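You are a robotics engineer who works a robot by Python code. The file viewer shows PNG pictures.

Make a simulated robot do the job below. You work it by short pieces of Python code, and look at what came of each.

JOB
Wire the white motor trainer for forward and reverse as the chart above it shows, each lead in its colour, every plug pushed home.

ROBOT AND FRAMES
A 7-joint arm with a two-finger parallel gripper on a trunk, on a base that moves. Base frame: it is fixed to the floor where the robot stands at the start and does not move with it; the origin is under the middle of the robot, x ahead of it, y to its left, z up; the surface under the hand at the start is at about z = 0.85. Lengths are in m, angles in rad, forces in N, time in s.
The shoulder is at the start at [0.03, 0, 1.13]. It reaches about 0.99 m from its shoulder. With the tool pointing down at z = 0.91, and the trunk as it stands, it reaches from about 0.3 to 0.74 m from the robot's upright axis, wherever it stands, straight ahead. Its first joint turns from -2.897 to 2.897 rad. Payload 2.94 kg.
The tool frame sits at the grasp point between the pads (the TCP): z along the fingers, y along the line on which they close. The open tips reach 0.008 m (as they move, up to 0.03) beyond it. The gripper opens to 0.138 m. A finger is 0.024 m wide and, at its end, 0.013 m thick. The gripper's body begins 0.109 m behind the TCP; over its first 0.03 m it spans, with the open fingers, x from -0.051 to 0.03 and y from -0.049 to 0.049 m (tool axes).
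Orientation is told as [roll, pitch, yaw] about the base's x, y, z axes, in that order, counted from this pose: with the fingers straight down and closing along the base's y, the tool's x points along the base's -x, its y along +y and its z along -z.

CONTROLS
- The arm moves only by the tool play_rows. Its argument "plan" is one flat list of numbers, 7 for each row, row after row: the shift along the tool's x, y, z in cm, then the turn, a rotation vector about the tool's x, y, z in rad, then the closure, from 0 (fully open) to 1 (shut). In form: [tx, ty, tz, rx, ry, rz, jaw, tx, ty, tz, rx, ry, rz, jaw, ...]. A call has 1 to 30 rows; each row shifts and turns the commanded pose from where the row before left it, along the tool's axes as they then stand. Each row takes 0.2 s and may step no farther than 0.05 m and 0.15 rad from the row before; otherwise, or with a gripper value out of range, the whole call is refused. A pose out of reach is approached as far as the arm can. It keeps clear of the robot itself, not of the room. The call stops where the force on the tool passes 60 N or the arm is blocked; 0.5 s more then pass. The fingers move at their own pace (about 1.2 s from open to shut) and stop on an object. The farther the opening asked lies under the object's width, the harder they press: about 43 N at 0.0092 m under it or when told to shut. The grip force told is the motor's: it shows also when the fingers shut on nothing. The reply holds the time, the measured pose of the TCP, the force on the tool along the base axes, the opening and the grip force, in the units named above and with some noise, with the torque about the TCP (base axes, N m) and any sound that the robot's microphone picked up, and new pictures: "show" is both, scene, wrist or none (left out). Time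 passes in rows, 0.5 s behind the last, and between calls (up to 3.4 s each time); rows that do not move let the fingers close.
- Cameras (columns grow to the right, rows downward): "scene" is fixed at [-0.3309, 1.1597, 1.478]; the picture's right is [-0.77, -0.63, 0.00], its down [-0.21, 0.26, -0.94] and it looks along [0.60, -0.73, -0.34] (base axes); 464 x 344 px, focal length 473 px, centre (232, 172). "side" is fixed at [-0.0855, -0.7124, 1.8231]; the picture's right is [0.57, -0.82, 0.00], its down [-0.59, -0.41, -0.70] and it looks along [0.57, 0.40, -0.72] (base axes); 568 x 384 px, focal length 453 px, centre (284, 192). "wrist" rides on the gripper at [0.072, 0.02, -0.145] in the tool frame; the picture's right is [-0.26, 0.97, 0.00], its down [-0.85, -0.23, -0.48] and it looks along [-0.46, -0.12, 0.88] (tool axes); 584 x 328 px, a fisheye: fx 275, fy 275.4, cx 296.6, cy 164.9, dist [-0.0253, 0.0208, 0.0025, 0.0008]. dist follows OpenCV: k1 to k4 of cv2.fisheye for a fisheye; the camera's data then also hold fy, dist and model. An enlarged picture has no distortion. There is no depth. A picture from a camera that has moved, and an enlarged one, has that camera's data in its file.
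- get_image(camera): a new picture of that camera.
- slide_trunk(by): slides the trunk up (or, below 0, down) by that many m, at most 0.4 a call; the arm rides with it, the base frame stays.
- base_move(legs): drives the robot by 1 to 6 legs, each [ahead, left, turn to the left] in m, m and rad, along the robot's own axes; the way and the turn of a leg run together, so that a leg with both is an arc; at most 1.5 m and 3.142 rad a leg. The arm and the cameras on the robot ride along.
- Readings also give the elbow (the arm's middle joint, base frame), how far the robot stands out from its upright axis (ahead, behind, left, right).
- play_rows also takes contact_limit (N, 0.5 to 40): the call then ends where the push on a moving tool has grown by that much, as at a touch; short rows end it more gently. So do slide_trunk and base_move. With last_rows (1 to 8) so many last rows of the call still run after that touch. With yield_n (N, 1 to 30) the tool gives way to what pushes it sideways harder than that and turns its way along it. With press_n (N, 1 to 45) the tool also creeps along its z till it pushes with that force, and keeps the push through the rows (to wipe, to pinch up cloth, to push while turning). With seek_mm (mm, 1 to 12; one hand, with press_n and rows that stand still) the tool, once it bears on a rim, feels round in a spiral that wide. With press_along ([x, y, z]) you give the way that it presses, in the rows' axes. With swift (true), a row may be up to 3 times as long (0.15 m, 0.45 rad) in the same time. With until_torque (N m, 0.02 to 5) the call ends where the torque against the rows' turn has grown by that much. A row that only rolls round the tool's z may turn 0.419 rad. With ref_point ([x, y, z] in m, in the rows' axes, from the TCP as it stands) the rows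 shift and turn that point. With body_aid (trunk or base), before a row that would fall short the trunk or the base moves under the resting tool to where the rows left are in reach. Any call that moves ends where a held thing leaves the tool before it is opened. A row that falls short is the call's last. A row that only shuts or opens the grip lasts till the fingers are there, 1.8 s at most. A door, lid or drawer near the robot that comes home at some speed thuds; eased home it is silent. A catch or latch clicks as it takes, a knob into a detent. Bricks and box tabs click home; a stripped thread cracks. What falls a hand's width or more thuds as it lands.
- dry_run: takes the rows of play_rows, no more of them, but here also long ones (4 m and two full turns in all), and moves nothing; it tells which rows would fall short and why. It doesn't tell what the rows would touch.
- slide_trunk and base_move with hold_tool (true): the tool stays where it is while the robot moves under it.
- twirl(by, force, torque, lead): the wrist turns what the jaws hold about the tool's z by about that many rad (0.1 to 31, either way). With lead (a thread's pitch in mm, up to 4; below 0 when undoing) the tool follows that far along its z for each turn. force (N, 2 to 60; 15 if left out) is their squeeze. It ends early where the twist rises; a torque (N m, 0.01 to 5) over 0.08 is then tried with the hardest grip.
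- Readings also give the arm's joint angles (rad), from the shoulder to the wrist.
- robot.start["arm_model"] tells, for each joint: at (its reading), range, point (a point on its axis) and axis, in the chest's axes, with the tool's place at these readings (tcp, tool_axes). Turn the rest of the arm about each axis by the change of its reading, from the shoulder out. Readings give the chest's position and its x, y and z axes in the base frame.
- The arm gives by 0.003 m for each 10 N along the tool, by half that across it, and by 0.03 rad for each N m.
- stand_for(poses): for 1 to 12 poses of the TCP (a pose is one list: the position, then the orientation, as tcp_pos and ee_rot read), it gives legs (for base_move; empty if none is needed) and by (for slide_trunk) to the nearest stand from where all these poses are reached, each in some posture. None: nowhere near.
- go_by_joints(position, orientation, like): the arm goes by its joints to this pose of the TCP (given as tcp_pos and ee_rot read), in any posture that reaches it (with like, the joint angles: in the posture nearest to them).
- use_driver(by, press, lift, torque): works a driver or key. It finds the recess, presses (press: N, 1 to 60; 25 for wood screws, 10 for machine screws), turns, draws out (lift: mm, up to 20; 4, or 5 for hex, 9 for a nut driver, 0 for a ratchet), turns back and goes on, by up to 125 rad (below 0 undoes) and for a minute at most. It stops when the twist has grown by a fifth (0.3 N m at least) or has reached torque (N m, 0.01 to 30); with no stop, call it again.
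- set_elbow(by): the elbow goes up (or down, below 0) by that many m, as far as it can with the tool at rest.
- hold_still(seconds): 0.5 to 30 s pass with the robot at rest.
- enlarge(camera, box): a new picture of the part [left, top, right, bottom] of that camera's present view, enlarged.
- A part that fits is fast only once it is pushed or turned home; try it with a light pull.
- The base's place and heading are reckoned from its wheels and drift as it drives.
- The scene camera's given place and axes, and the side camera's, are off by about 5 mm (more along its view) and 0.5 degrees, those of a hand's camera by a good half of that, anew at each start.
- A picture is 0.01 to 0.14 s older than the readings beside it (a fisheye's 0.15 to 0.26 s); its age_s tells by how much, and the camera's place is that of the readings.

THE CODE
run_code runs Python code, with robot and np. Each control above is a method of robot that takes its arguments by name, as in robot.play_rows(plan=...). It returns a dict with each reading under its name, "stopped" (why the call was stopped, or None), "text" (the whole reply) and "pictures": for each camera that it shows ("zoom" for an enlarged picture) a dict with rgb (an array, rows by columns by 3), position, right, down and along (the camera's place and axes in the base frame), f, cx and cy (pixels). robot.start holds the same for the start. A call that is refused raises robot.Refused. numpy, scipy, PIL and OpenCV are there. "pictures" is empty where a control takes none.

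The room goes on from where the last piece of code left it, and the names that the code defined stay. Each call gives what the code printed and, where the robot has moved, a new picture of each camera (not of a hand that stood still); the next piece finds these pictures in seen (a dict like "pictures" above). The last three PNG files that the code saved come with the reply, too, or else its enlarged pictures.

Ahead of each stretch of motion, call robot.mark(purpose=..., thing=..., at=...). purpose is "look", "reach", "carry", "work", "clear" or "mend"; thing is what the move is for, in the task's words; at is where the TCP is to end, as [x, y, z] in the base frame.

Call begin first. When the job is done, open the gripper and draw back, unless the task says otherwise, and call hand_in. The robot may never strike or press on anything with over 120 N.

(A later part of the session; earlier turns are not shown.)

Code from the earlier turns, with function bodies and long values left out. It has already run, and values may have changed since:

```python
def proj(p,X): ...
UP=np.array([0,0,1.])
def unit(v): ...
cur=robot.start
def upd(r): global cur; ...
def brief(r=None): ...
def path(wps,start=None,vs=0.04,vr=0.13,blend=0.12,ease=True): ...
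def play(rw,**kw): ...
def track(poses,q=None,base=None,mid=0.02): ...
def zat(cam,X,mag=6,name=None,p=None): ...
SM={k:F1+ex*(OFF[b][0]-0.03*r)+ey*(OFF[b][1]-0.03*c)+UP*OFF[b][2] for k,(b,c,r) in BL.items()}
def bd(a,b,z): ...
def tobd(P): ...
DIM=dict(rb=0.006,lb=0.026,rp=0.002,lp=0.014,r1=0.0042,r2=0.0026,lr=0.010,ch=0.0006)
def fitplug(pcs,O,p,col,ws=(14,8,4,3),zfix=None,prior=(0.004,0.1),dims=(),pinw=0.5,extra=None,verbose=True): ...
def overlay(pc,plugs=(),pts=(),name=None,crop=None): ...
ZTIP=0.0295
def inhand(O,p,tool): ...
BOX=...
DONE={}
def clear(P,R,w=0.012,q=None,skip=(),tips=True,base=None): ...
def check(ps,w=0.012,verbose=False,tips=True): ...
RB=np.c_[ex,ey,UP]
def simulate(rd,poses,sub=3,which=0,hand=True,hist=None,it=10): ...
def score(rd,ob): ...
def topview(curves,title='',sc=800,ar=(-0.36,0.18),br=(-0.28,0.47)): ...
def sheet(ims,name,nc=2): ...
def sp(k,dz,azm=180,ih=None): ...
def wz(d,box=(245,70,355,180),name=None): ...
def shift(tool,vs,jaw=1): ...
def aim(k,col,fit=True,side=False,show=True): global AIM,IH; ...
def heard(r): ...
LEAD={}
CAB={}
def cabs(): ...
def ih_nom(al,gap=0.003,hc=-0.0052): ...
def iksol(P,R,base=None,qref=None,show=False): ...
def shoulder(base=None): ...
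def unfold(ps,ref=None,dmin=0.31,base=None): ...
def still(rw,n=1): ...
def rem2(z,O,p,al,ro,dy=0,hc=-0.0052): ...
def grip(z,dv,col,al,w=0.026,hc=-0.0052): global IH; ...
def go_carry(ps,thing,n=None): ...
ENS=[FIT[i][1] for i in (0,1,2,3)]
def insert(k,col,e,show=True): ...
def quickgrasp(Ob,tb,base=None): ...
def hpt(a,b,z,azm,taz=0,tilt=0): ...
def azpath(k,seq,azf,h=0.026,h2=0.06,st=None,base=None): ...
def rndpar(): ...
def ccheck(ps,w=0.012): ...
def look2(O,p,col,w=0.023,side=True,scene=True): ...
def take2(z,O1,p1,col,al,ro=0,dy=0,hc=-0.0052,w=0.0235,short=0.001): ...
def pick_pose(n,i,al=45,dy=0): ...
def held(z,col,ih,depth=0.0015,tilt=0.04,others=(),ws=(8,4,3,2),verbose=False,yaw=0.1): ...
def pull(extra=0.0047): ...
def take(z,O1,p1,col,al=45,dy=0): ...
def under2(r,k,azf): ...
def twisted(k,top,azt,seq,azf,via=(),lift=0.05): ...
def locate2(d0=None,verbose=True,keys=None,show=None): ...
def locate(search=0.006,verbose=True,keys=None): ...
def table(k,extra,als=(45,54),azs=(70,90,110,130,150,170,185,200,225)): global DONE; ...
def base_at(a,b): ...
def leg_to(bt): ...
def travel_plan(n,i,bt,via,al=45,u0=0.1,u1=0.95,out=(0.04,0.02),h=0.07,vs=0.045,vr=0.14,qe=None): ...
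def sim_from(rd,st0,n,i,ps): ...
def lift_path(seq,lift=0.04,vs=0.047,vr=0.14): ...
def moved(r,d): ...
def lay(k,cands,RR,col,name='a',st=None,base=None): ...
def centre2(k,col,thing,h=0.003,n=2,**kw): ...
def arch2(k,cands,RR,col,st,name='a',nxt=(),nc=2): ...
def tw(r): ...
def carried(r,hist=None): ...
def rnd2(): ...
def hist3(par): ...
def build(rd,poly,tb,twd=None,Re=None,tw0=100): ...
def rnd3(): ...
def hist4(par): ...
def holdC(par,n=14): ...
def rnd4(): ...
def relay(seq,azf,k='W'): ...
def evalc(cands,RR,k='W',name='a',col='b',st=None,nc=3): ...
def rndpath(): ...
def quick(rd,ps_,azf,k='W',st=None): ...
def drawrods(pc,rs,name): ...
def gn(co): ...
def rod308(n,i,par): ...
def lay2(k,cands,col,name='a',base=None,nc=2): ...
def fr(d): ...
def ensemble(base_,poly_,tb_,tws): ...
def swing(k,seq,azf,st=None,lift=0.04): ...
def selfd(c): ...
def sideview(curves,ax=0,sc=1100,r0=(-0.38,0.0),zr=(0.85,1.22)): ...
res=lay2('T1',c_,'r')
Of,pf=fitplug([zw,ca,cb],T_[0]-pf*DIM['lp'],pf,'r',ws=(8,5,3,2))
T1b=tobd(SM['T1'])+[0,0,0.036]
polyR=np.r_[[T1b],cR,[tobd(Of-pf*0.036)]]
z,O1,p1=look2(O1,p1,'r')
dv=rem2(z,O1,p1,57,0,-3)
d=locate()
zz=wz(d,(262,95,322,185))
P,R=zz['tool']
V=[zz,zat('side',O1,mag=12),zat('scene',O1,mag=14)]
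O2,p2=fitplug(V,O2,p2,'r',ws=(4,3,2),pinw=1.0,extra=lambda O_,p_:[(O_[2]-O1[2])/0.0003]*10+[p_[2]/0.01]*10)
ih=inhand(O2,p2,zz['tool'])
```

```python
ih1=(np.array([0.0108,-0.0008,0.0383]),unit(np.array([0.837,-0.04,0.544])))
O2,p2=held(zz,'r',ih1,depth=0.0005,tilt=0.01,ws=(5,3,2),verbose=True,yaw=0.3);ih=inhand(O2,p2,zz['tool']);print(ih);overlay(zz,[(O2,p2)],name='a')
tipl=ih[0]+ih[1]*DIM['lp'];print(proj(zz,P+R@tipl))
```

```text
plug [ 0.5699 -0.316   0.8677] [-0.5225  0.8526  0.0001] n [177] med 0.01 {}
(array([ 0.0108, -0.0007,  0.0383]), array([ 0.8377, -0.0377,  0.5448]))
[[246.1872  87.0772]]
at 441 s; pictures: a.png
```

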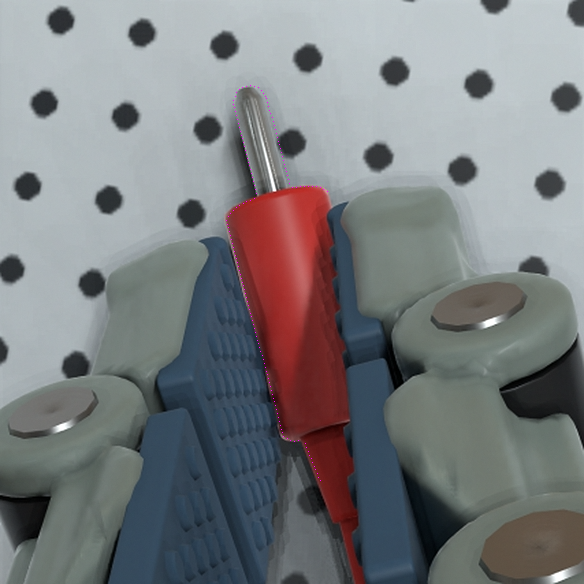

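```python
IH=ih;CAB.pop('r3');baseR=res[0][1][0].copy();baseR.dt=0.2;baseR.x0=T1b.copy();tbR=RB.T@pf
ER=ensemble(baseR,polyR,tbR,(0,100,40,150,0,60,-40,150,100));print([round(score(r,polyR[1:]),3) for r in ER])
CN={'E90':([(-0.16,0.11,1.02,108,296,35),(-0.165,0.03,1.085,100),(-0.205,-0.06,1.075,95),(-0.258,-0.07,1.0,90)],90),
'F90':([(-0.15,0.11,1.02,108,296,35),(-0.14,0.03,1.09,100),(-0.17,-0.08,1.09,95),(-0.245,-0.09,1.02,90)],90),
'G80':([(-0.15,0.11,1.02,108,296,35),(-0.14,0.03,1.09,98),(-0.17,-0.08,1.09,88),(-0.245,-0.09,1.02,80)],80),
'H90':([(-0.15,0.12,1.04,108,296,35),(-0.15,0.03,1.13,100),(-0.18,-0.09,1.11,95),(-0.25,-0.10,1.02,90)],90)}
cands=[(swing('U',*v),v[1],k) for k,v in CN.items()];res2=evalc(cands,ER,k='U',col='r',nc=2)
for c in cands: check(c[0][2:])
```

```text
[np.float64(0.002), np.float64(0.003), np.float64(0.002), np.float64(0.004), np.float64(0.003), np.float64(0.003), np.float64(0.003), np.float64(0.004), np.float64(0.003)]
E90 21 max b [0.0, 0.0, 0.0, 0.0, 0.002, 0.0, 0.0, 0.002, 0.002] tw [151, 28, 59, 298, 25, 271, 98, 231, 207]
F90 22 max b [0.0, 0.0, 0.0, 0.0, 0.002, 0.0, 0.0, 0.002, 0.002] tw [181, 40, 84, 304, 80, 258, 108, 202, 240]
G80 22 max b [0.0, 0.0, 0.0, 0.0, 0.002, 0.0, 0.0, 0.002, 0.002] tw [191, 44, 80, 301, 78, 255, 112, 182, 232]
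H90 23 max b [0.0, 0.0, 0.0, 0.0, 0.002, 0.0, 0.0, 0.002, 0.002] tw [211, 89, 116, 330, 142, 269, 120, 212, 267]
rows 19 ik 0.0 q_end [-0.48  1.15 -1.21  2.14  0.74  0.07  0.71] max dq 0.15 min clear 18 (0.024, 'plugV', (-0.012, -0.006, 0.03)) end (0.024, 'plugV', (-0.012, -0.006, 0.03))
rows 20 ik 0.0 q_end [-0.48  1.15 -1.21  2.14  0.73  0.07  0.71] max dq 0.15 min clear 19 (0.024, 'plugV', (-0.012, -0.006, 0.03)) end (0.024, 'plugV', (-0.012, -0.006, 0.03))
rows 20 ik 0.0 q_end [-0.51  1.35 -1.33  2.    0.71  0.39  0.93] max dq 0.15 min clear 19 (0.0235, 'plugV', (-0.012, 0.006, 0.03)) end (0.0235, 'plugV', (-0.012, 0.006, 0.03))
rows 21 ik 0.0 q_end [-0.48  1.15 -1.2   2.14  0.69  0.07  0.75] max dq 0.15 min clear 20 (0.024, 'plugV', (-0.012, -0.006, 0.03)) end (0.024, 'plugV', (-0.012, -0.006, 0.03))
at 441 s; pictures: a.png
```

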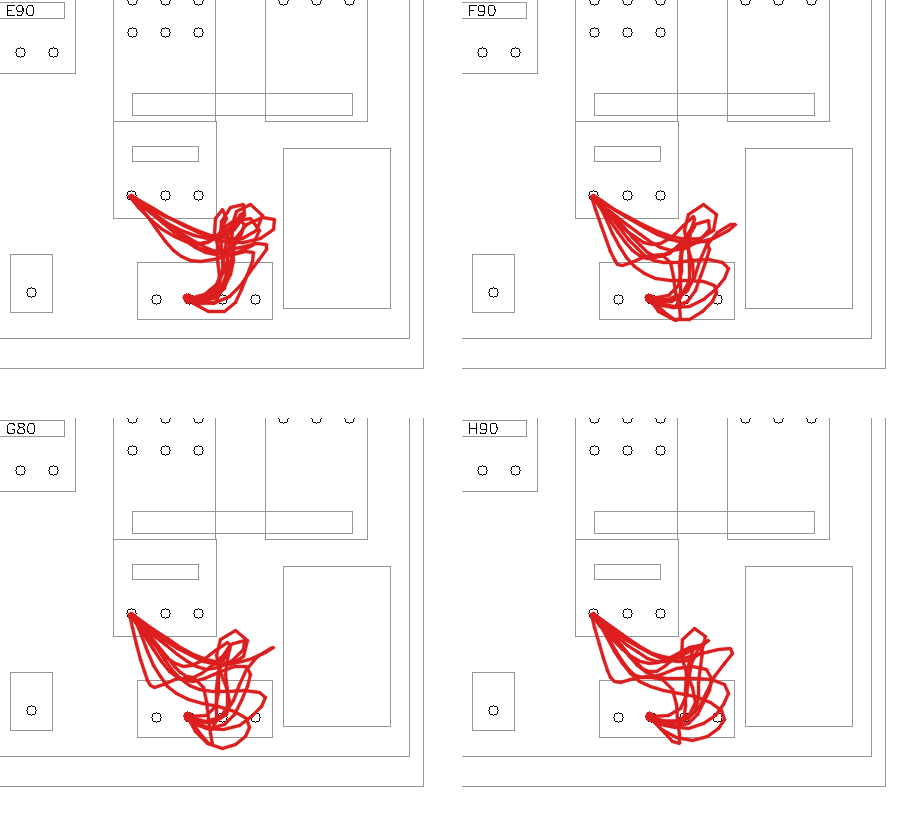

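```python
ps=swing('U',[(-0.16,0.11,1.02,108,296,35),(-0.165,0.03,1.085,98),(-0.205,-0.06,1.075,88),(-0.258,-0.07,1.0,81)],80);check(ps[2:]);ccheck(ps)
print(clear(*sp('U',-0.001,80),0.012,tips=False))
if go_carry(ps,'red plug to U'):
    e=aim('U','r',fit=False);overlay(zat('side',SM['U']+UP*0.02,mag=16),[(AIM[1],AIM[2])],[SM['U']],name='c')
```

```text
rows 19 ik 0.0 q_end [-0.51  1.35 -1.33  2.    0.72  0.39  0.92] max dq 0.15 min clear 18 (0.0235, 'plugV', (-0.012, 0.006, 0.03)) end (0.0235, 'plugV', (-0.012, 0.006, 0.03))
  cables 20 (0.025, 'y3', (-0.012, 0.006, 0.03)) end (0.025, 'y3', (-0.012, 0.006, 0.03))
(0.0176, 'mb', (0.014, -0.025, -0.002))
t 446.3 tcp [ 0.4769 -0.4614  0.948 ] rot [ 0.073 -0.994 -1.682] F [0.2, -0.6, -0.3] w 0.0121 gf 42.6 
 q [-0.52, 1.368, -1.34, 2.009, 0.778, 0.387, 0.873] stop None
sockets 2 PM U adj [ 0.0015 -0.0001  0.      0.0001 -0.      0.0024] rms px 0.01
arcs {'PM': 48, 'U': 48, 'V': 33, 'T2': 19, 'W': 11, 'T1': 33, 'T3': 18, 'G5': 33, 'R1': 31} adj [0.0017 0.     0.0002 0.0001 0.001  0.0028] med px 0.21
IH (array([ 0.0108, -0.0007,  0.0383]), array([ 0.8377, -0.0377,  0.5448])) tip-socket mm [-1.4  2.  16.2] axis [ 0.001 -0.002 -1.   ]
at 447 s; pictures: scene, wrist, side, a.png, b.png, c.png
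```

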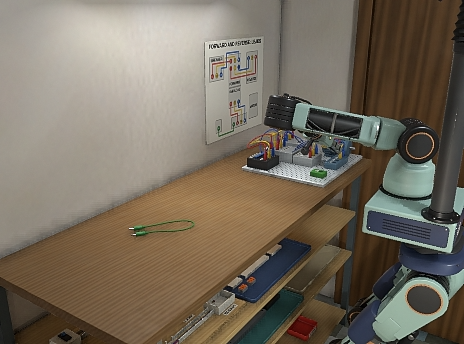

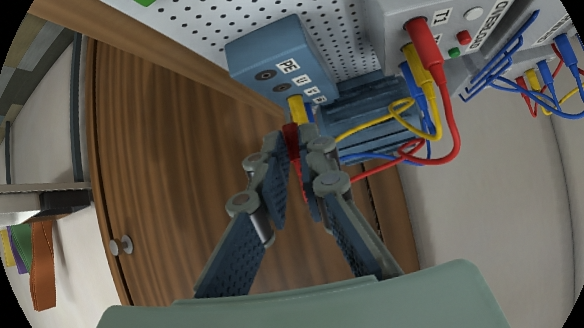

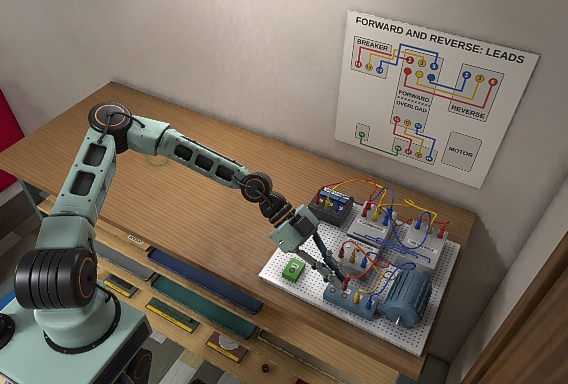

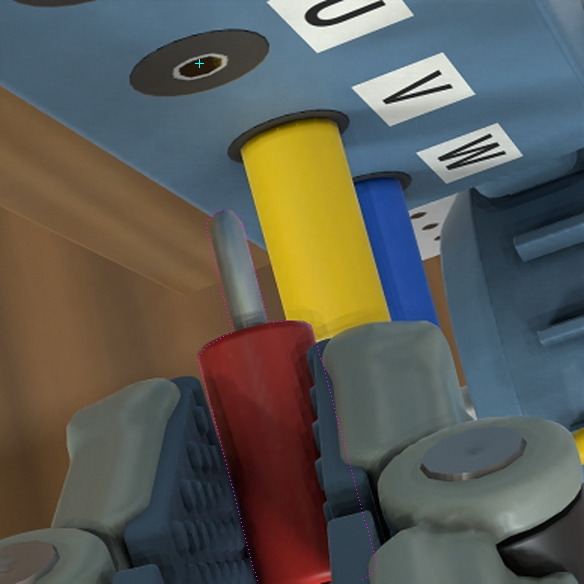

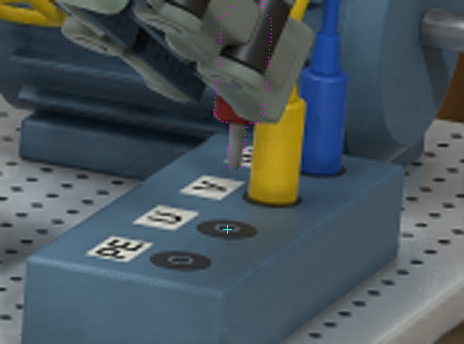

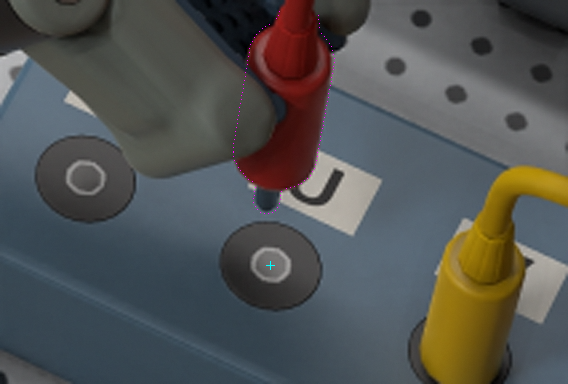

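```python
IH=(np.array([0.0108,-0.0008,0.0382]),unit(np.array([0.8377,-0.04,0.5448])))
e=aim('U','r',fit=False,show=False);e=centre2('U','r','red plug into U',h=0.003,n=2)
overlay(zat('side',SM['U']+UP*0.015,mag=18),[(AIM[1],AIM[2])],[SM['U']],name='c')
```

```text
sockets 2 PM U adj [ 0.0017  0.0001  0.0003  0.0001 -0.      0.0026] rms px 0.01
arcs {'PM': 48, 'U': 48, 'V': 33, 'T2': 19, 'W': 11, 'T1': 33, 'T3': 18, 'G5': 33, 'R1': 31} adj [0.0017 0.     0.0002 0.0001 0.001  0.0028] med px 0.21
IH (array([ 0.0108, -0.0008,  0.0382]), array([ 0.8376, -0.04  ,  0.5448])) tip-socket mm [-1.5  2.1 16.2] axis [-0.001 -0.002 -1.   ]
t 447.3 tcp [ 0.4804 -0.4636  0.9332] rot [ 0.072 -1.    -1.684] F [0.8, -0.4, -0.6] w 0.0121 gf 42.4 
 q [-0.504, 1.393, -1.316, 1.993, 0.791, 0.374, 0.888] stop None
sockets 2 PM U adj [ 0.0009  0.      0.0023 -0.0001  0.      0.0011] rms px 0.0
arcs {'PM': 48, 'U': 48, 'V': 22, 'W': 9, 'T2': 19, 'T1': 33, 'T3': 18, 'G5': 32, 'R1': 30} adj [ 0.0012  0.0007  0.003   0.002  -0.0009  0.0002] med px 0.25
IH (array([ 0.0108, -0.0008,  0.0382]), array([ 0.8376, -0.04  ,  0.5448])) tip-socket mm [ 0.5 -1.2  5.6] axis [-0.002 -0.003 -1.   ]
at 447 s; pictures: scene, wrist, side, a.png, b.png, c.png
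```

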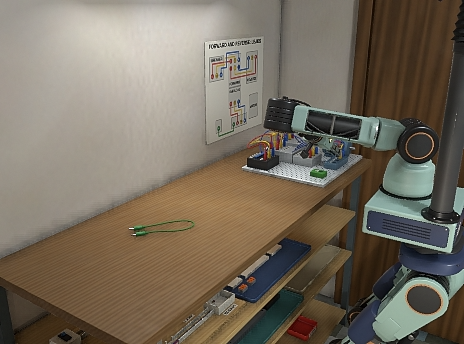

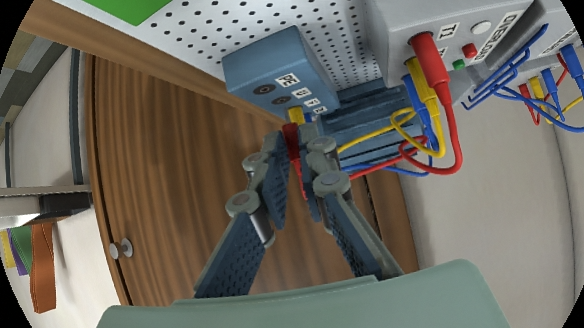

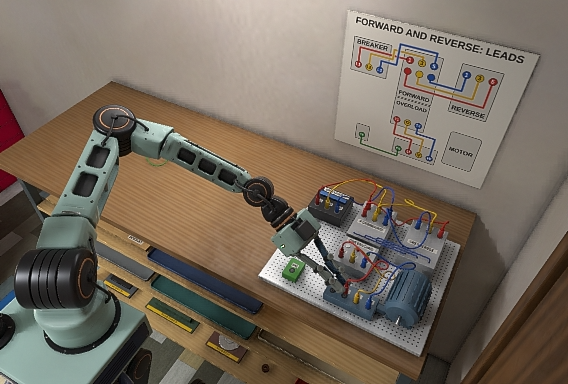

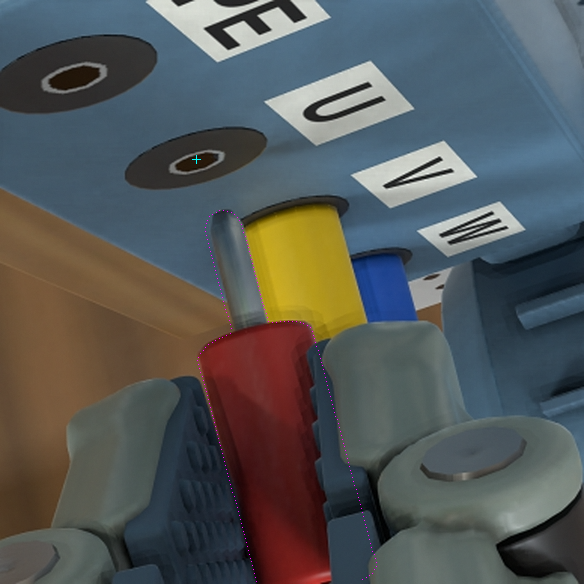

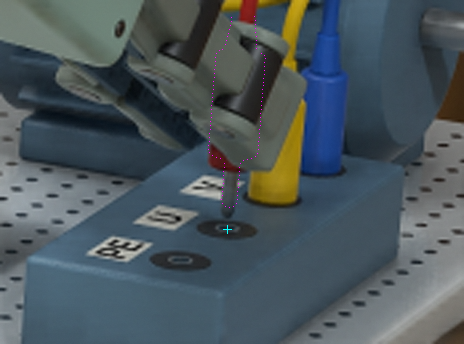

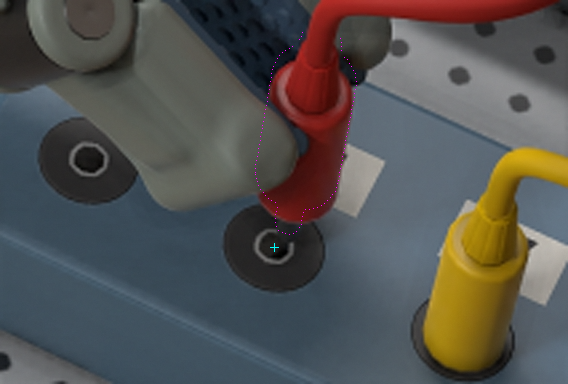

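```python
e=aim('U','r',fit=False)
overlay(zat('side',SM['U']+UP*0.015,mag=18),[(AIM[1],AIM[2])],[SM['U']],name='c')
```

```text
sockets 2 PM U adj [ 0.0009  0.0001  0.0023 -0.0001 -0.      0.0011] rms px 0.0
arcs {'PM': 48, 'U': 48, 'V': 22, 'W': 9, 'T2': 19, 'T1': 33, 'T3': 18, 'G5': 32, 'R1': 30} adj [ 0.0012  0.0007  0.003   0.002  -0.0009  0.0002] med px 0.24
IH (array([ 0.0108, -0.0008,  0.0382]), array([ 0.8376, -0.04  ,  0.5448])) tip-socket mm [ 0.5 -1.2  5.6] axis [-0.002 -0.003 -1.   ]
at 447 s; pictures: a.png, b.png, c.png
```

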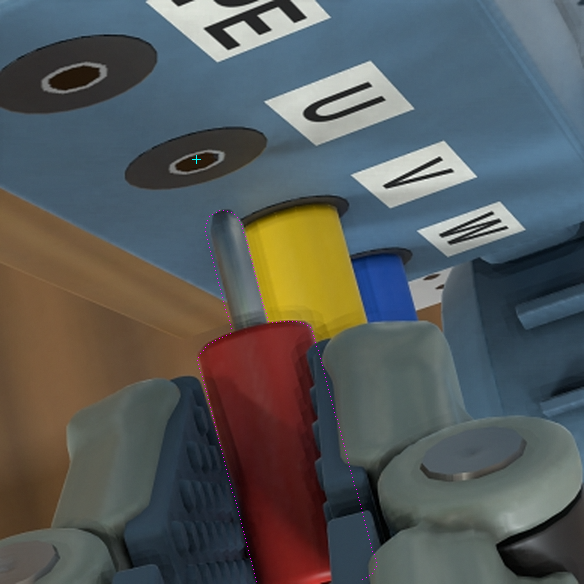

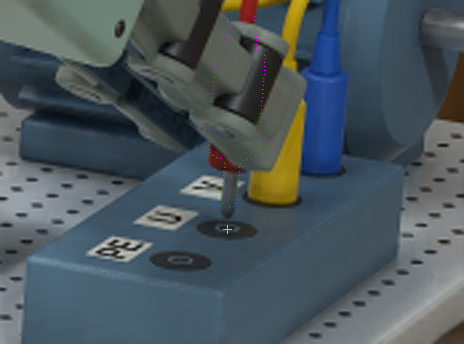

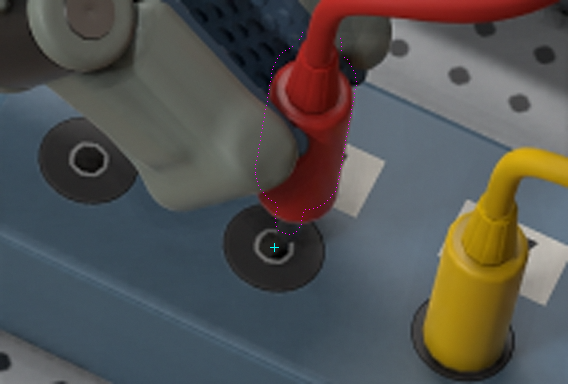

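```python
upd(robot.hold_still(seconds=0.5));e=aim('U','r',fit=False)
overlay(zat('side',SM['U']+UP*0.015,mag=18),[(AIM[1],AIM[2])],[SM['U']],name='c')
```

```text
sockets 2 PM U adj [ 0.002   0.0003  0.0002 -0.     -0.      0.0012] rms px 0.0
arcs {'PM': 48, 'U': 48, 'V': 22, 'W': 9, 'T2': 19, 'T1': 33, 'T3': 17, 'G5': 32, 'R1': 29} adj [ 0.0019  0.0004  0.0003  0.     -0.0022  0.0009] med px 0.25
IH (array([ 0.0108, -0.0008,  0.0382]), array([ 0.8376, -0.04  ,  0.5448])) tip-socket mm [ 0.4 -1.   2.6] axis [-0.001 -0.002 -1.   ]
at 448 s; pictures: scene, wrist, side, a.png, b.png, c.png
```

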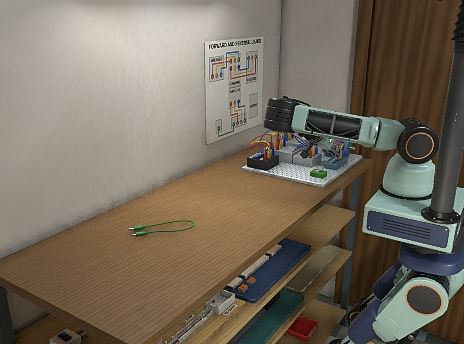

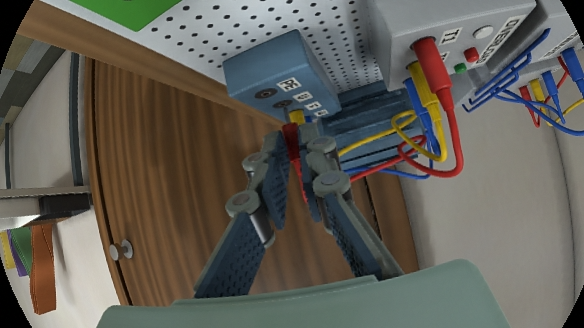

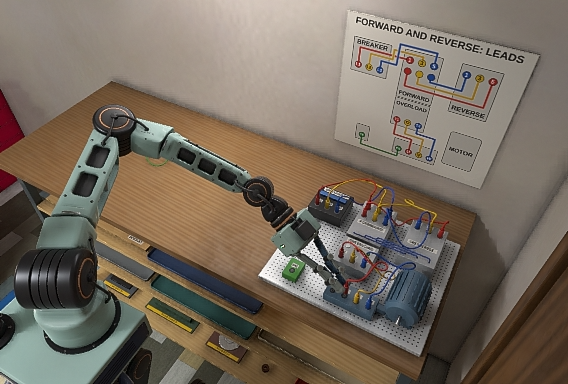

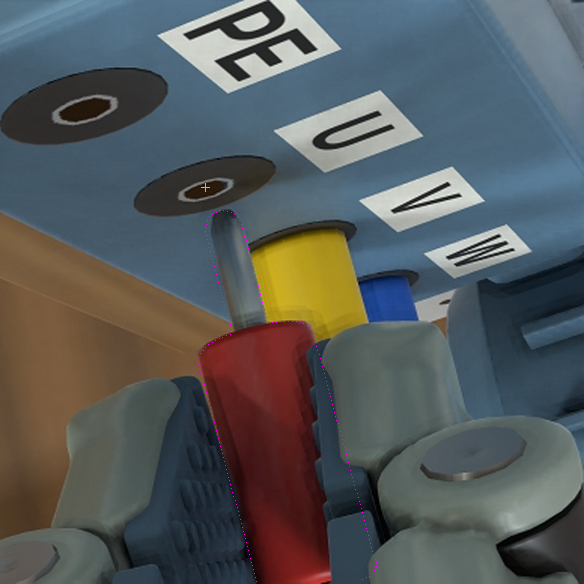

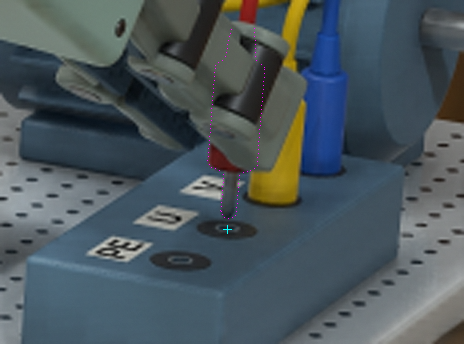

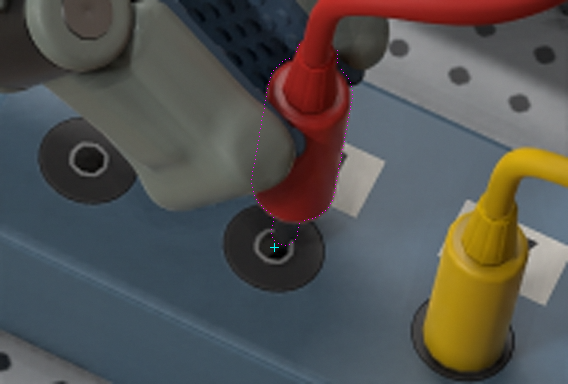

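```python
ok=insert('U','r',e)
```

```text
t 449.6 tcp [ 0.4794 -0.462   0.9263] rot [ 0.069 -0.999 -1.679] F [-0.9, -0.7, 1.8] w 0.0121 gf 42.8 
 q [-0.504, 1.408, -1.304, 1.991, 0.796, 0.37, 0.901] stop None
sockets 2 PM U adj [ 0.0011 -0.     -0.0006 -0.0001 -0.     -0.0008] rms px 0.01
arcs {'PM': 48, 'U': 45, 'V': 25, 'T2': 19, 'T1': 33, 'T3': 17, 'R1': 29} adj [ 0.0013 -0.0001 -0.0006 -0.0001  0.0006 -0.0017] med px 0.2
IH (array([ 0.0108, -0.0008,  0.0382]), array([ 0.8376, -0.04  ,  0.5448])) tip-socket mm [-0.2  0.2 -5.6] axis [-0.005 -0.004 -1.   ]
t 451.3 tcp [ 0.4803 -0.4623  0.9187] rot [ 0.072 -1.008 -1.685] F [-3.6, 0.2, 17.6] w 0.0121 gf 43.5 
 q [-0.503, 1.435, -1.292, 1.983, 0.803, 0.367, 0.922] stop None
['heard: snap']
pull 0.0121 [-1.9, 0.79, -7.98] []
sockets 1 PM adj [ 0.0007  0.0001 -0.0009  0.     -0.      0.0002] rms px 0.0
arcs {'PM': 48, 'U': 34, 'T2': 19, 'T1': 31, 'T3': 18, 'R1': 27} adj [ 0.0001  0.0003 -0.001  -0.0008 -0.0017  0.0038] med px 0.2
IH (array([ 0.0108, -0.0008,  0.0382]), array([ 0.8376, -0.04  ,  0.5448])) tip-socket mm [ -0.2   0.2 -12.6] axis [-0.002  0.014 -1.   ]
CHECK
at 452 s; pictures: scene, wrist, side, a.png, b.png
```

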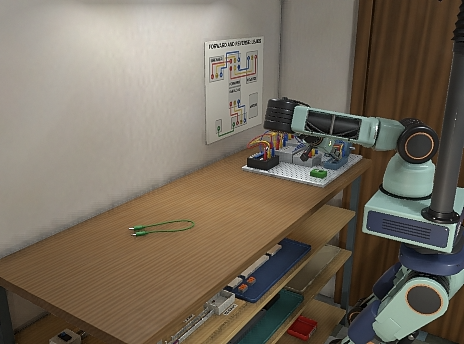

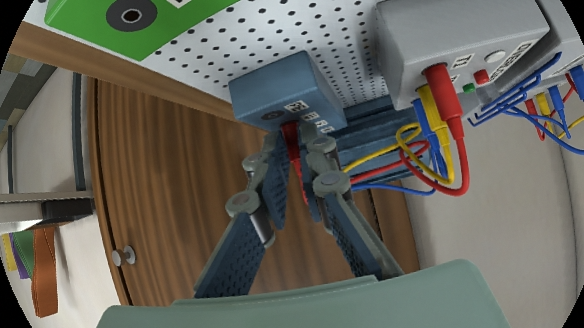

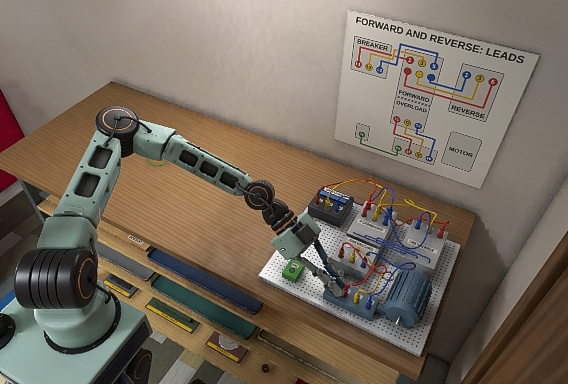

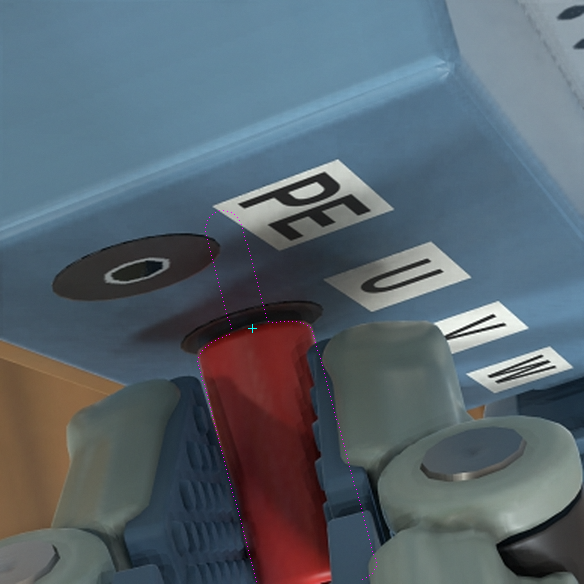

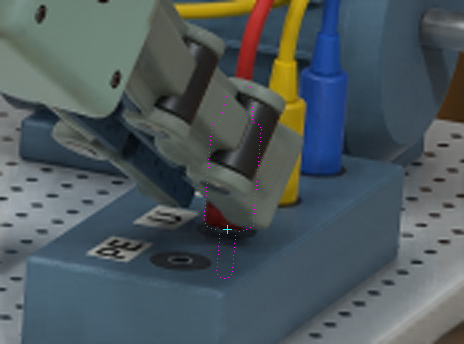

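```python
print('F now',cur['ft_force'])
r=play(still(shift(AIM[0],[(0,0,-0.002)]*5),2),contact_limit=22);brief();print(heard(r))
upd(robot.hold_still(seconds=0.5));print(cur['ft_force']);e=aim('U','r',fit=False)
```

```text
F now [-2.3, 0.7, -8.4]
t 453.8 tcp [ 0.4809 -0.4631  0.9182] rot [ 0.07  -0.999 -1.684] F [-4.6, 2.7, 8.3] w 0.0121 gf 42.9 
 q [-0.499, 1.426, -1.292, 1.981, 0.799, 0.37, 0.92] stop None
[]
[-4.5, 2.5, 8.2]
sockets 2 PM PE adj [ 0.001   0.0001 -0.0006  0.     -0.      0.0003] rms px 0.0
arcs {'PM': 48, 'U': 32, 'T2': 19, 'T1': 30, 'T3': 17, 'PE': 27} adj [ 0.001   0.0002 -0.0004  0.0004 -0.0012 -0.0003] med px 0.24
IH (array([ 0.0108, -0.0008,  0.0382]), array([ 0.8376, -0.04  ,  0.5448])) tip-socket mm [ -0.2   0.  -13.8] axis [-0.003 -0.006 -1.   ]
at 454 s; pictures: scene, wrist, side, a.png, b.png
```

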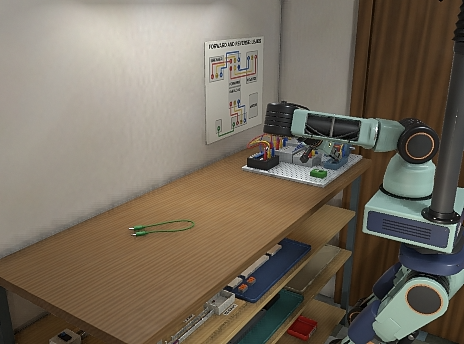

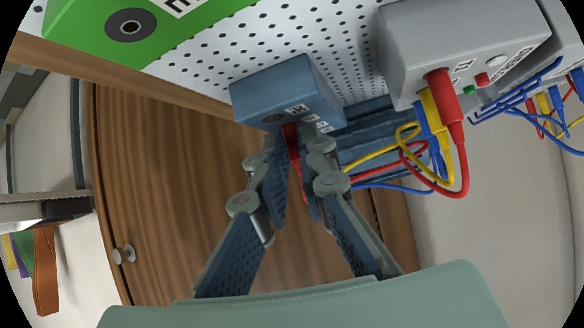

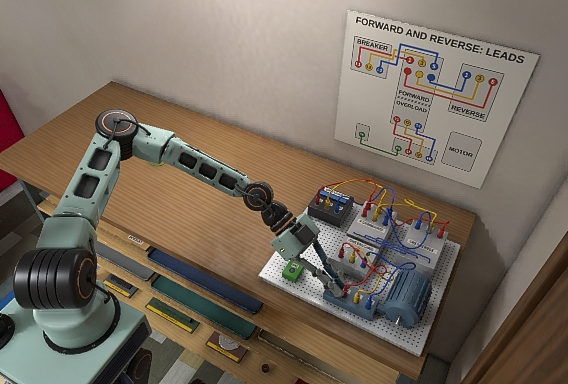

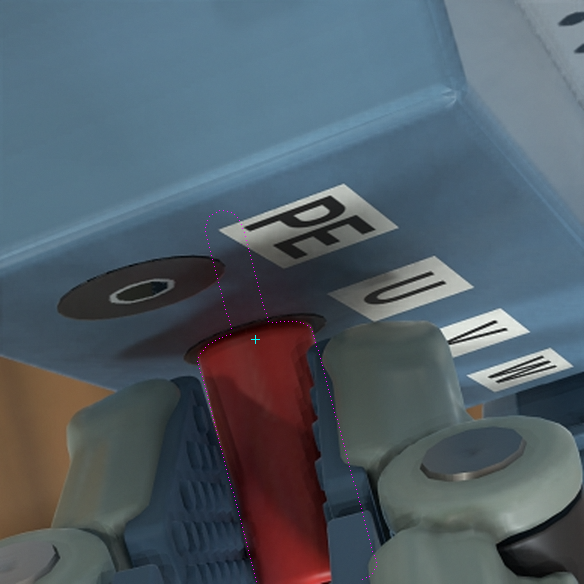

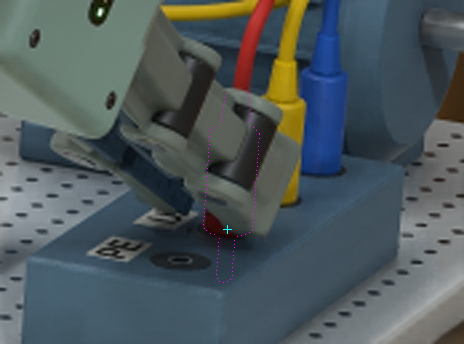

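```python
r=play(still(shift(AIM[0],[(-0.0003,0.0002,0.003),(-0.0003,0.0002,0.0028)]),2));print(r.get('mean force'),heard(r));e=aim('U','r',fit=False)
```

```text
[-1.81, -0.71, -1.46] []
sockets 2 PM PE adj [ 0.002  -0.0005 -0.0001  0.0001 -0.      0.0018] rms px 0.0
arcs {'PM': 48, 'U': 32, 'T2': 19, 'T1': 30, 'T3': 17, 'PE': 26} adj [ 0.002  -0.0005 -0.0001 -0.0002  0.0003  0.0015] med px 0.22
IH (array([ 0.0108, -0.0008,  0.0382]), array([ 0.8376, -0.04  ,  0.5448])) tip-socket mm [ -0.2   0.1 -13.8] axis [-0.003  0.002 -1.   ]
at 455 s; pictures: scene, wrist, side, a.png, b.png
```

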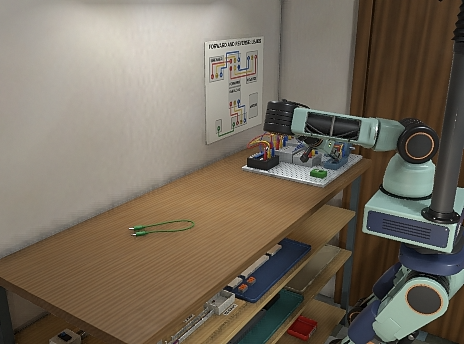

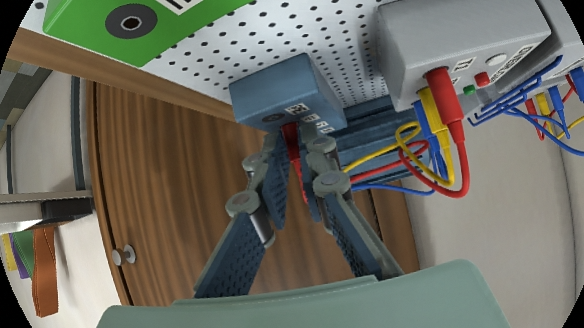

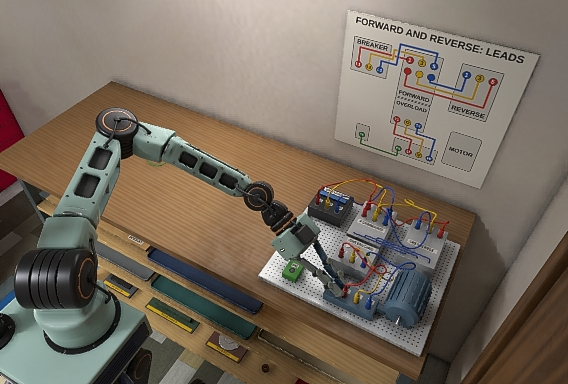

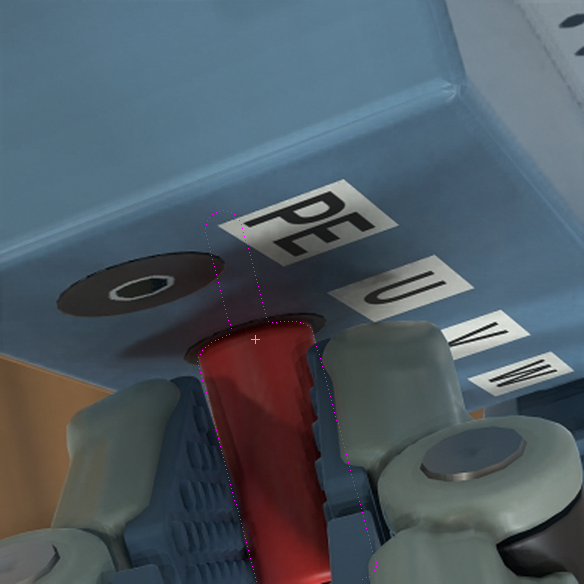

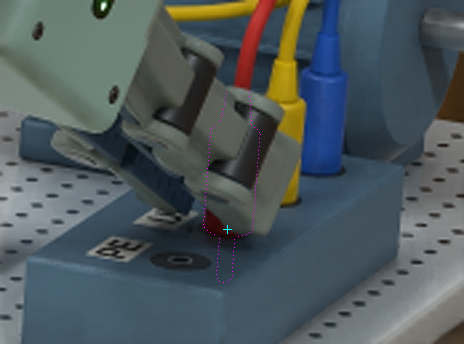

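```python
DONE['U']='r';D0=dict(DONE);Ub=tobd(SM['U'])+[0,0,0.036]
ca=zat('scene',bd(-0.22,-0.05,0.93),mag=7);cb=zat('side',bd(-0.22,-0.05,0.93),mag=5,name='b')
CAB['r3']=(np.array([T1b,(-0.18,-0.003,0.952),(-0.195,-0.03,0.95),(-0.205,-0.06,0.945),(-0.195,-0.085,0.94),(-0.19,-0.08,0.95),(-0.22,-0.07,0.95),(-0.26,-0.06,0.945),Ub]),'r')
table('PM',[],als=(45,50),azs=(90,130,150,170,180,187,195));table('PE',['PM'],als=(45,50),azs=(50,60,70,80,90,100,110,200,220))
for i in (0,1):
    for al in (45,50):
        Pg_,Rg_=pick_pose('gA',i,al);print(i,al,'wd',np.linalg.norm(Pg_-Rg_[:,2]*0.272-shoulder()).round(3),clear(Pg_,Rg_,0.026,skip=('table',)));iksol(Pg_,Rg_,show=True)
overlay(zat('scene',bd(-0.05,0.75,0.855),mag=5),LEAD['gA'],name='a');print(BOX['table'],BOX['board'],BOX['pe'])
```

```text
PM []
   45 90:19plugU/0.41 130:10plugU/0.32 150:5plugU/0.34 170:4plugU/0.39 180:5plugU/0.42 187:4plugU/0.45 195:3plugU/0.48
   50 90:19plugU/0.40 130:10plugU/0.31 150:5plugU/0.32 170:4plugU/0.38 180:5plugU/0.42 187:4plugU/0.44 195:3plugU/0.48
PE ['PM']
   45 50:22board/0.53 60:22board/0.49 70:22board/0.46 80:22board/0.42 90:22board/0.38 100:22board/0.35 110:22board/0.31 200:22board/0.39 220:22board/0.47
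   50 50:22pe/0.54 60:22pe/0.50 70:22pe/0.46 80:22board/0.42 90:22board/0.38 100:22board/0.34 110:22board/0.30 200:22board/0.39 220:22board/0.47
0 45 wd 0.562 (0.1655, 'wall', (0.012, 0.026, 0.03))
    2.25 [-0.7   0.96 -0.37  1.52  1.81  0.52  1.22]
    2.84 [-0.11  1.    0.52  1.52  0.6   0.02  1.89]
    5.28 [-0.75  0.98 -0.45  1.52 -1.3  -0.57 -1.9 ]
    6.26 [-0.15  0.99  0.46  1.52 -1.91 -0.05 -1.84]
    6.51 [-0.06  1.03  0.59  1.52 -1.07  0.04 -2.77]
0 50 wd 0.578 (0.1655, 'wall', (0.012, 0.026, 0.03))
    2.09 [-0.77  0.99 -0.48  1.45  1.58  0.56  1.51]
    2.51 [-0.28  0.95  0.28  1.45  0.61  0.18  2.04]
    6.68 [ 0.04  1.13  0.84  1.45 -1.21  0.31 -2.78]
1 45 wd 0.582 (0.1327, 'wall', (0.012, 0.026, 0.03))
    2.22 [-0.62  1.   -0.36  1.42  1.69  0.56  1.29]
    2.59 [-0.09  1.03  0.47  1.42  0.66  0.13  1.81]
    6.01 [-0.31  0.97  0.12  1.42 -1.77 -0.3  -1.83]
    7.61 [ 0.11  1.17  0.83  1.42 -1.12  0.2  -2.95]
1 50 wd 0.597 (0.1327, 'wall', (0.012, 0.026, 0.03))
    2.09 [-0.69  1.03 -0.47  1.35  1.5   0.61  1.55]
    2.36 [-0.25  0.99  0.25  1.35  0.63  0.27  1.99]
    7.86 [ 0.12  1.22  0.95  1.35 -1.14  0.4  -2.99]
(-0.335, 0.17, -0.265, 1.13, 0.8, 0.85) (-0.308, 0.042, -0.252, 0.164, 0.85, 0.862) (-0.284, -0.231, 0.072, 0.11, 0.86, 0.882)
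at 455 s; pictures: b.png, a.png
```

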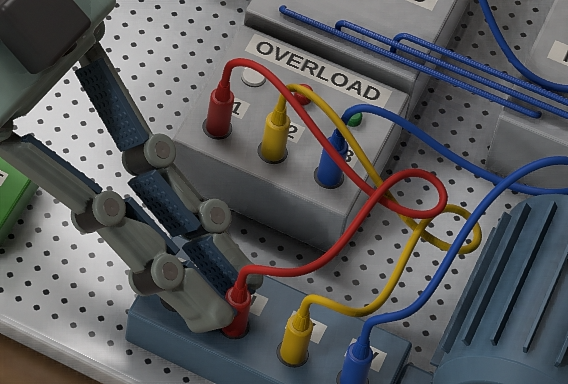

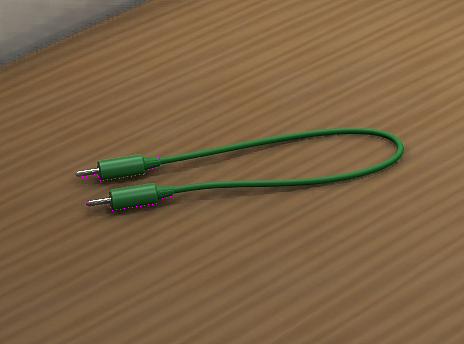

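```python
SKIP='PM';IHs=IH;al=45;IH=ih_nom(al);HG={}
def lift2(st,seq,lift=0.04,vs=0.047,vr=0.14):
    w=path([(st[0]+UP*lift,st[1])]+[hpt(*s) for s in seq],vs=0.015,vr=0.045,blend=0.08,start=st)
    return path(unfold(w,IH[0]),blend=0.02,vs=vs,vr=vr,start=st)
for i in (0,1):
    stQ=pick_pose('gA',i,al);qG=iksol(*stQ)
    ps1=lift2(stQ,[(-0.04,0.72,1.16,88),(-0.01,0.45,1.175,160),(-0.215,0.215,1.16,205)])
    Q,E=track(ps1,q=qG,mid=0.0);print(i,len(ps1),E.max().round(4),Q[-1].round(2),np.abs(np.diff(Q,axis=0)).max().round(2),Q[:,1].min().round(2))
    rs=[]
    for par in ENS:
        r,hh=sim_from(rod308('gA',i,par),stQ,'gA',i,ps1);rs.append(r);print('  ',r.free()[0].round(3),round(tw(r)))
    HG[i]=(ps1,rs)
c_=[]
for i in (0,1):
    c_.append((HG[i][1],HG[i][0][-1],[(-0.225,0.205,1.11,204),(-0.25,0.11,1.05,198),(-0.27,0.01,0.98,189)],187))
    c_.append((HG[i][1],HG[i][0][-1],[(-0.235,0.17,1.11,204),(-0.255,0.08,1.05,198),(-0.272,0.0,0.98,189)],187))
def lay3(k,cands,col,name='a',nc=2):
    ims=[];out=[]
    for RR,st,seq,azf in cands:
        p2=azpath(k,seq,azf,h=0.03,h2=0.055,st=st);rs=[];print(seq,azf,len(p2),min(np.linalg.norm(P-R[:,2]*0.272-shoulder()) for P,R in p2).round(3))
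        for rd in RR:
            r=rd.copy();simulate(r,[st]+p2+[sp(k,0,azf)]*3,sub=2,it=7);rs.append(r);O_,t=r.free();print('   ',O_.round(3),t.round(2),np.round(quickgrasp(O_,t)[:3],3),round(under2(r,k,azf),3))
        ims.append(topview(cabs()+[(r.nodes(),col,2) for r in rs],sc=1000,ar=(-0.37,0.0),br=(-0.12,0.36)));out.append((p2,rs))
    sheet(ims,name,nc);return out
res=lay3('PM',c_,'g');IH=IHs
```

```text
0 30 1.3749 [ 2.86  2.06 -1.13  0.03  0.76  2.01  3.  ] 3.37 0.88
   [-0.173  0.225  0.917] -136
   [-0.177  0.222  0.905] -82
   [-0.174  0.228  0.922] -116
   [-0.182  0.222  0.901] -112
1 30 1.3218 [ 2.86  1.55 -1.49  0.03  0.56  2.01  3.  ] 3.32 0.92
   [-0.179  0.238  0.917] 132
   [-0.183  0.236  0.906] 81
   [-0.177  0.235  0.923] 115
   [-0.187  0.234  0.901] 112
[(-0.225, 0.205, 1.11, 204), (-0.25, 0.11, 1.05, 198), (-0.27, 0.01, 0.98, 189)] 187 10 0.395
    [-0.186  0.194  0.854] [ 0.04  0.99 -0.16] [ 0.015 45.     0.   ] 0.016
    [-0.188  0.198  0.853] [ 0.11  0.97 -0.23] [ 0.015 45.     0.   ] 0.016
    [-0.187  0.194  0.855] [ 0.09  0.98 -0.17] [ 0.015 45.     0.   ] 0.016
    [-0.19   0.202  0.853] [ 0.05  0.98 -0.18] [ 0.015 45.     0.   ] 0.016
[(-0.235, 0.17, 1.11, 204), (-0.255, 0.08, 1.05, 198), (-0.272, 0.0, 0.98, 189)] 187 10 0.414
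    [-0.191  0.193  0.853] [-0.01  0.98 -0.18] [ 0.015 45.     0.   ] 0.016
    [-0.195  0.197  0.853] [ 0.01  0.97 -0.24] [ 0.015 45.     0.   ] 0.016
    [-0.194  0.18   0.859] [-0.04  0.98 -0.19] [ 0.008 45.     0.   ] 0.016
    [-0.193  0.193  0.853] [ 0.01  0.97 -0.22] [ 0.015 45.     0.   ] 0.016
[(-0.225, 0.205, 1.11, 204), (-0.25, 0.11, 1.05, 198), (-0.27, 0.01, 0.98, 189)] 187 10 0.395
    [-0.191  0.209  0.853] [-0.04  0.99 -0.17] [ 0.015 45.     0.   ] 0.016
    [-0.188  0.216  0.853] [-0.03  0.99 -0.11] [ 0.015 45.     0.   ] 0.016
    [-0.188  0.204  0.854] [ 0.    0.99 -0.17] [ 0.015 45.     0.   ] 0.016
    [-0.192  0.216  0.853] [-0.1   0.98 -0.15] [ 0.015 45.     0.   ] 0.016
[(-0.235, 0.17, 1.11, 204), (-0.255, 0.08, 1.05, 198), (-0.272, 0.0, 0.98, 189)] 187 10 0.414
    [-0.198  0.194  0.853] [-0.16  0.96 -0.23] [ 0.015 45.     0.   ] 0.016
    [-0.194  0.194  0.853] [-0.14  0.97 -0.19] [ 0.015 45.     0.   ] 0.016
    [-0.194  0.192  0.854] [-0.1   0.98 -0.19] [ 0.015 45.     0.   ] 0.016
    [-0.195  0.204  0.853] [-0.15  0.97 -0.19] [ 0.015 45.     0.   ] 0.016
at 455 s; pictures: a.png
```

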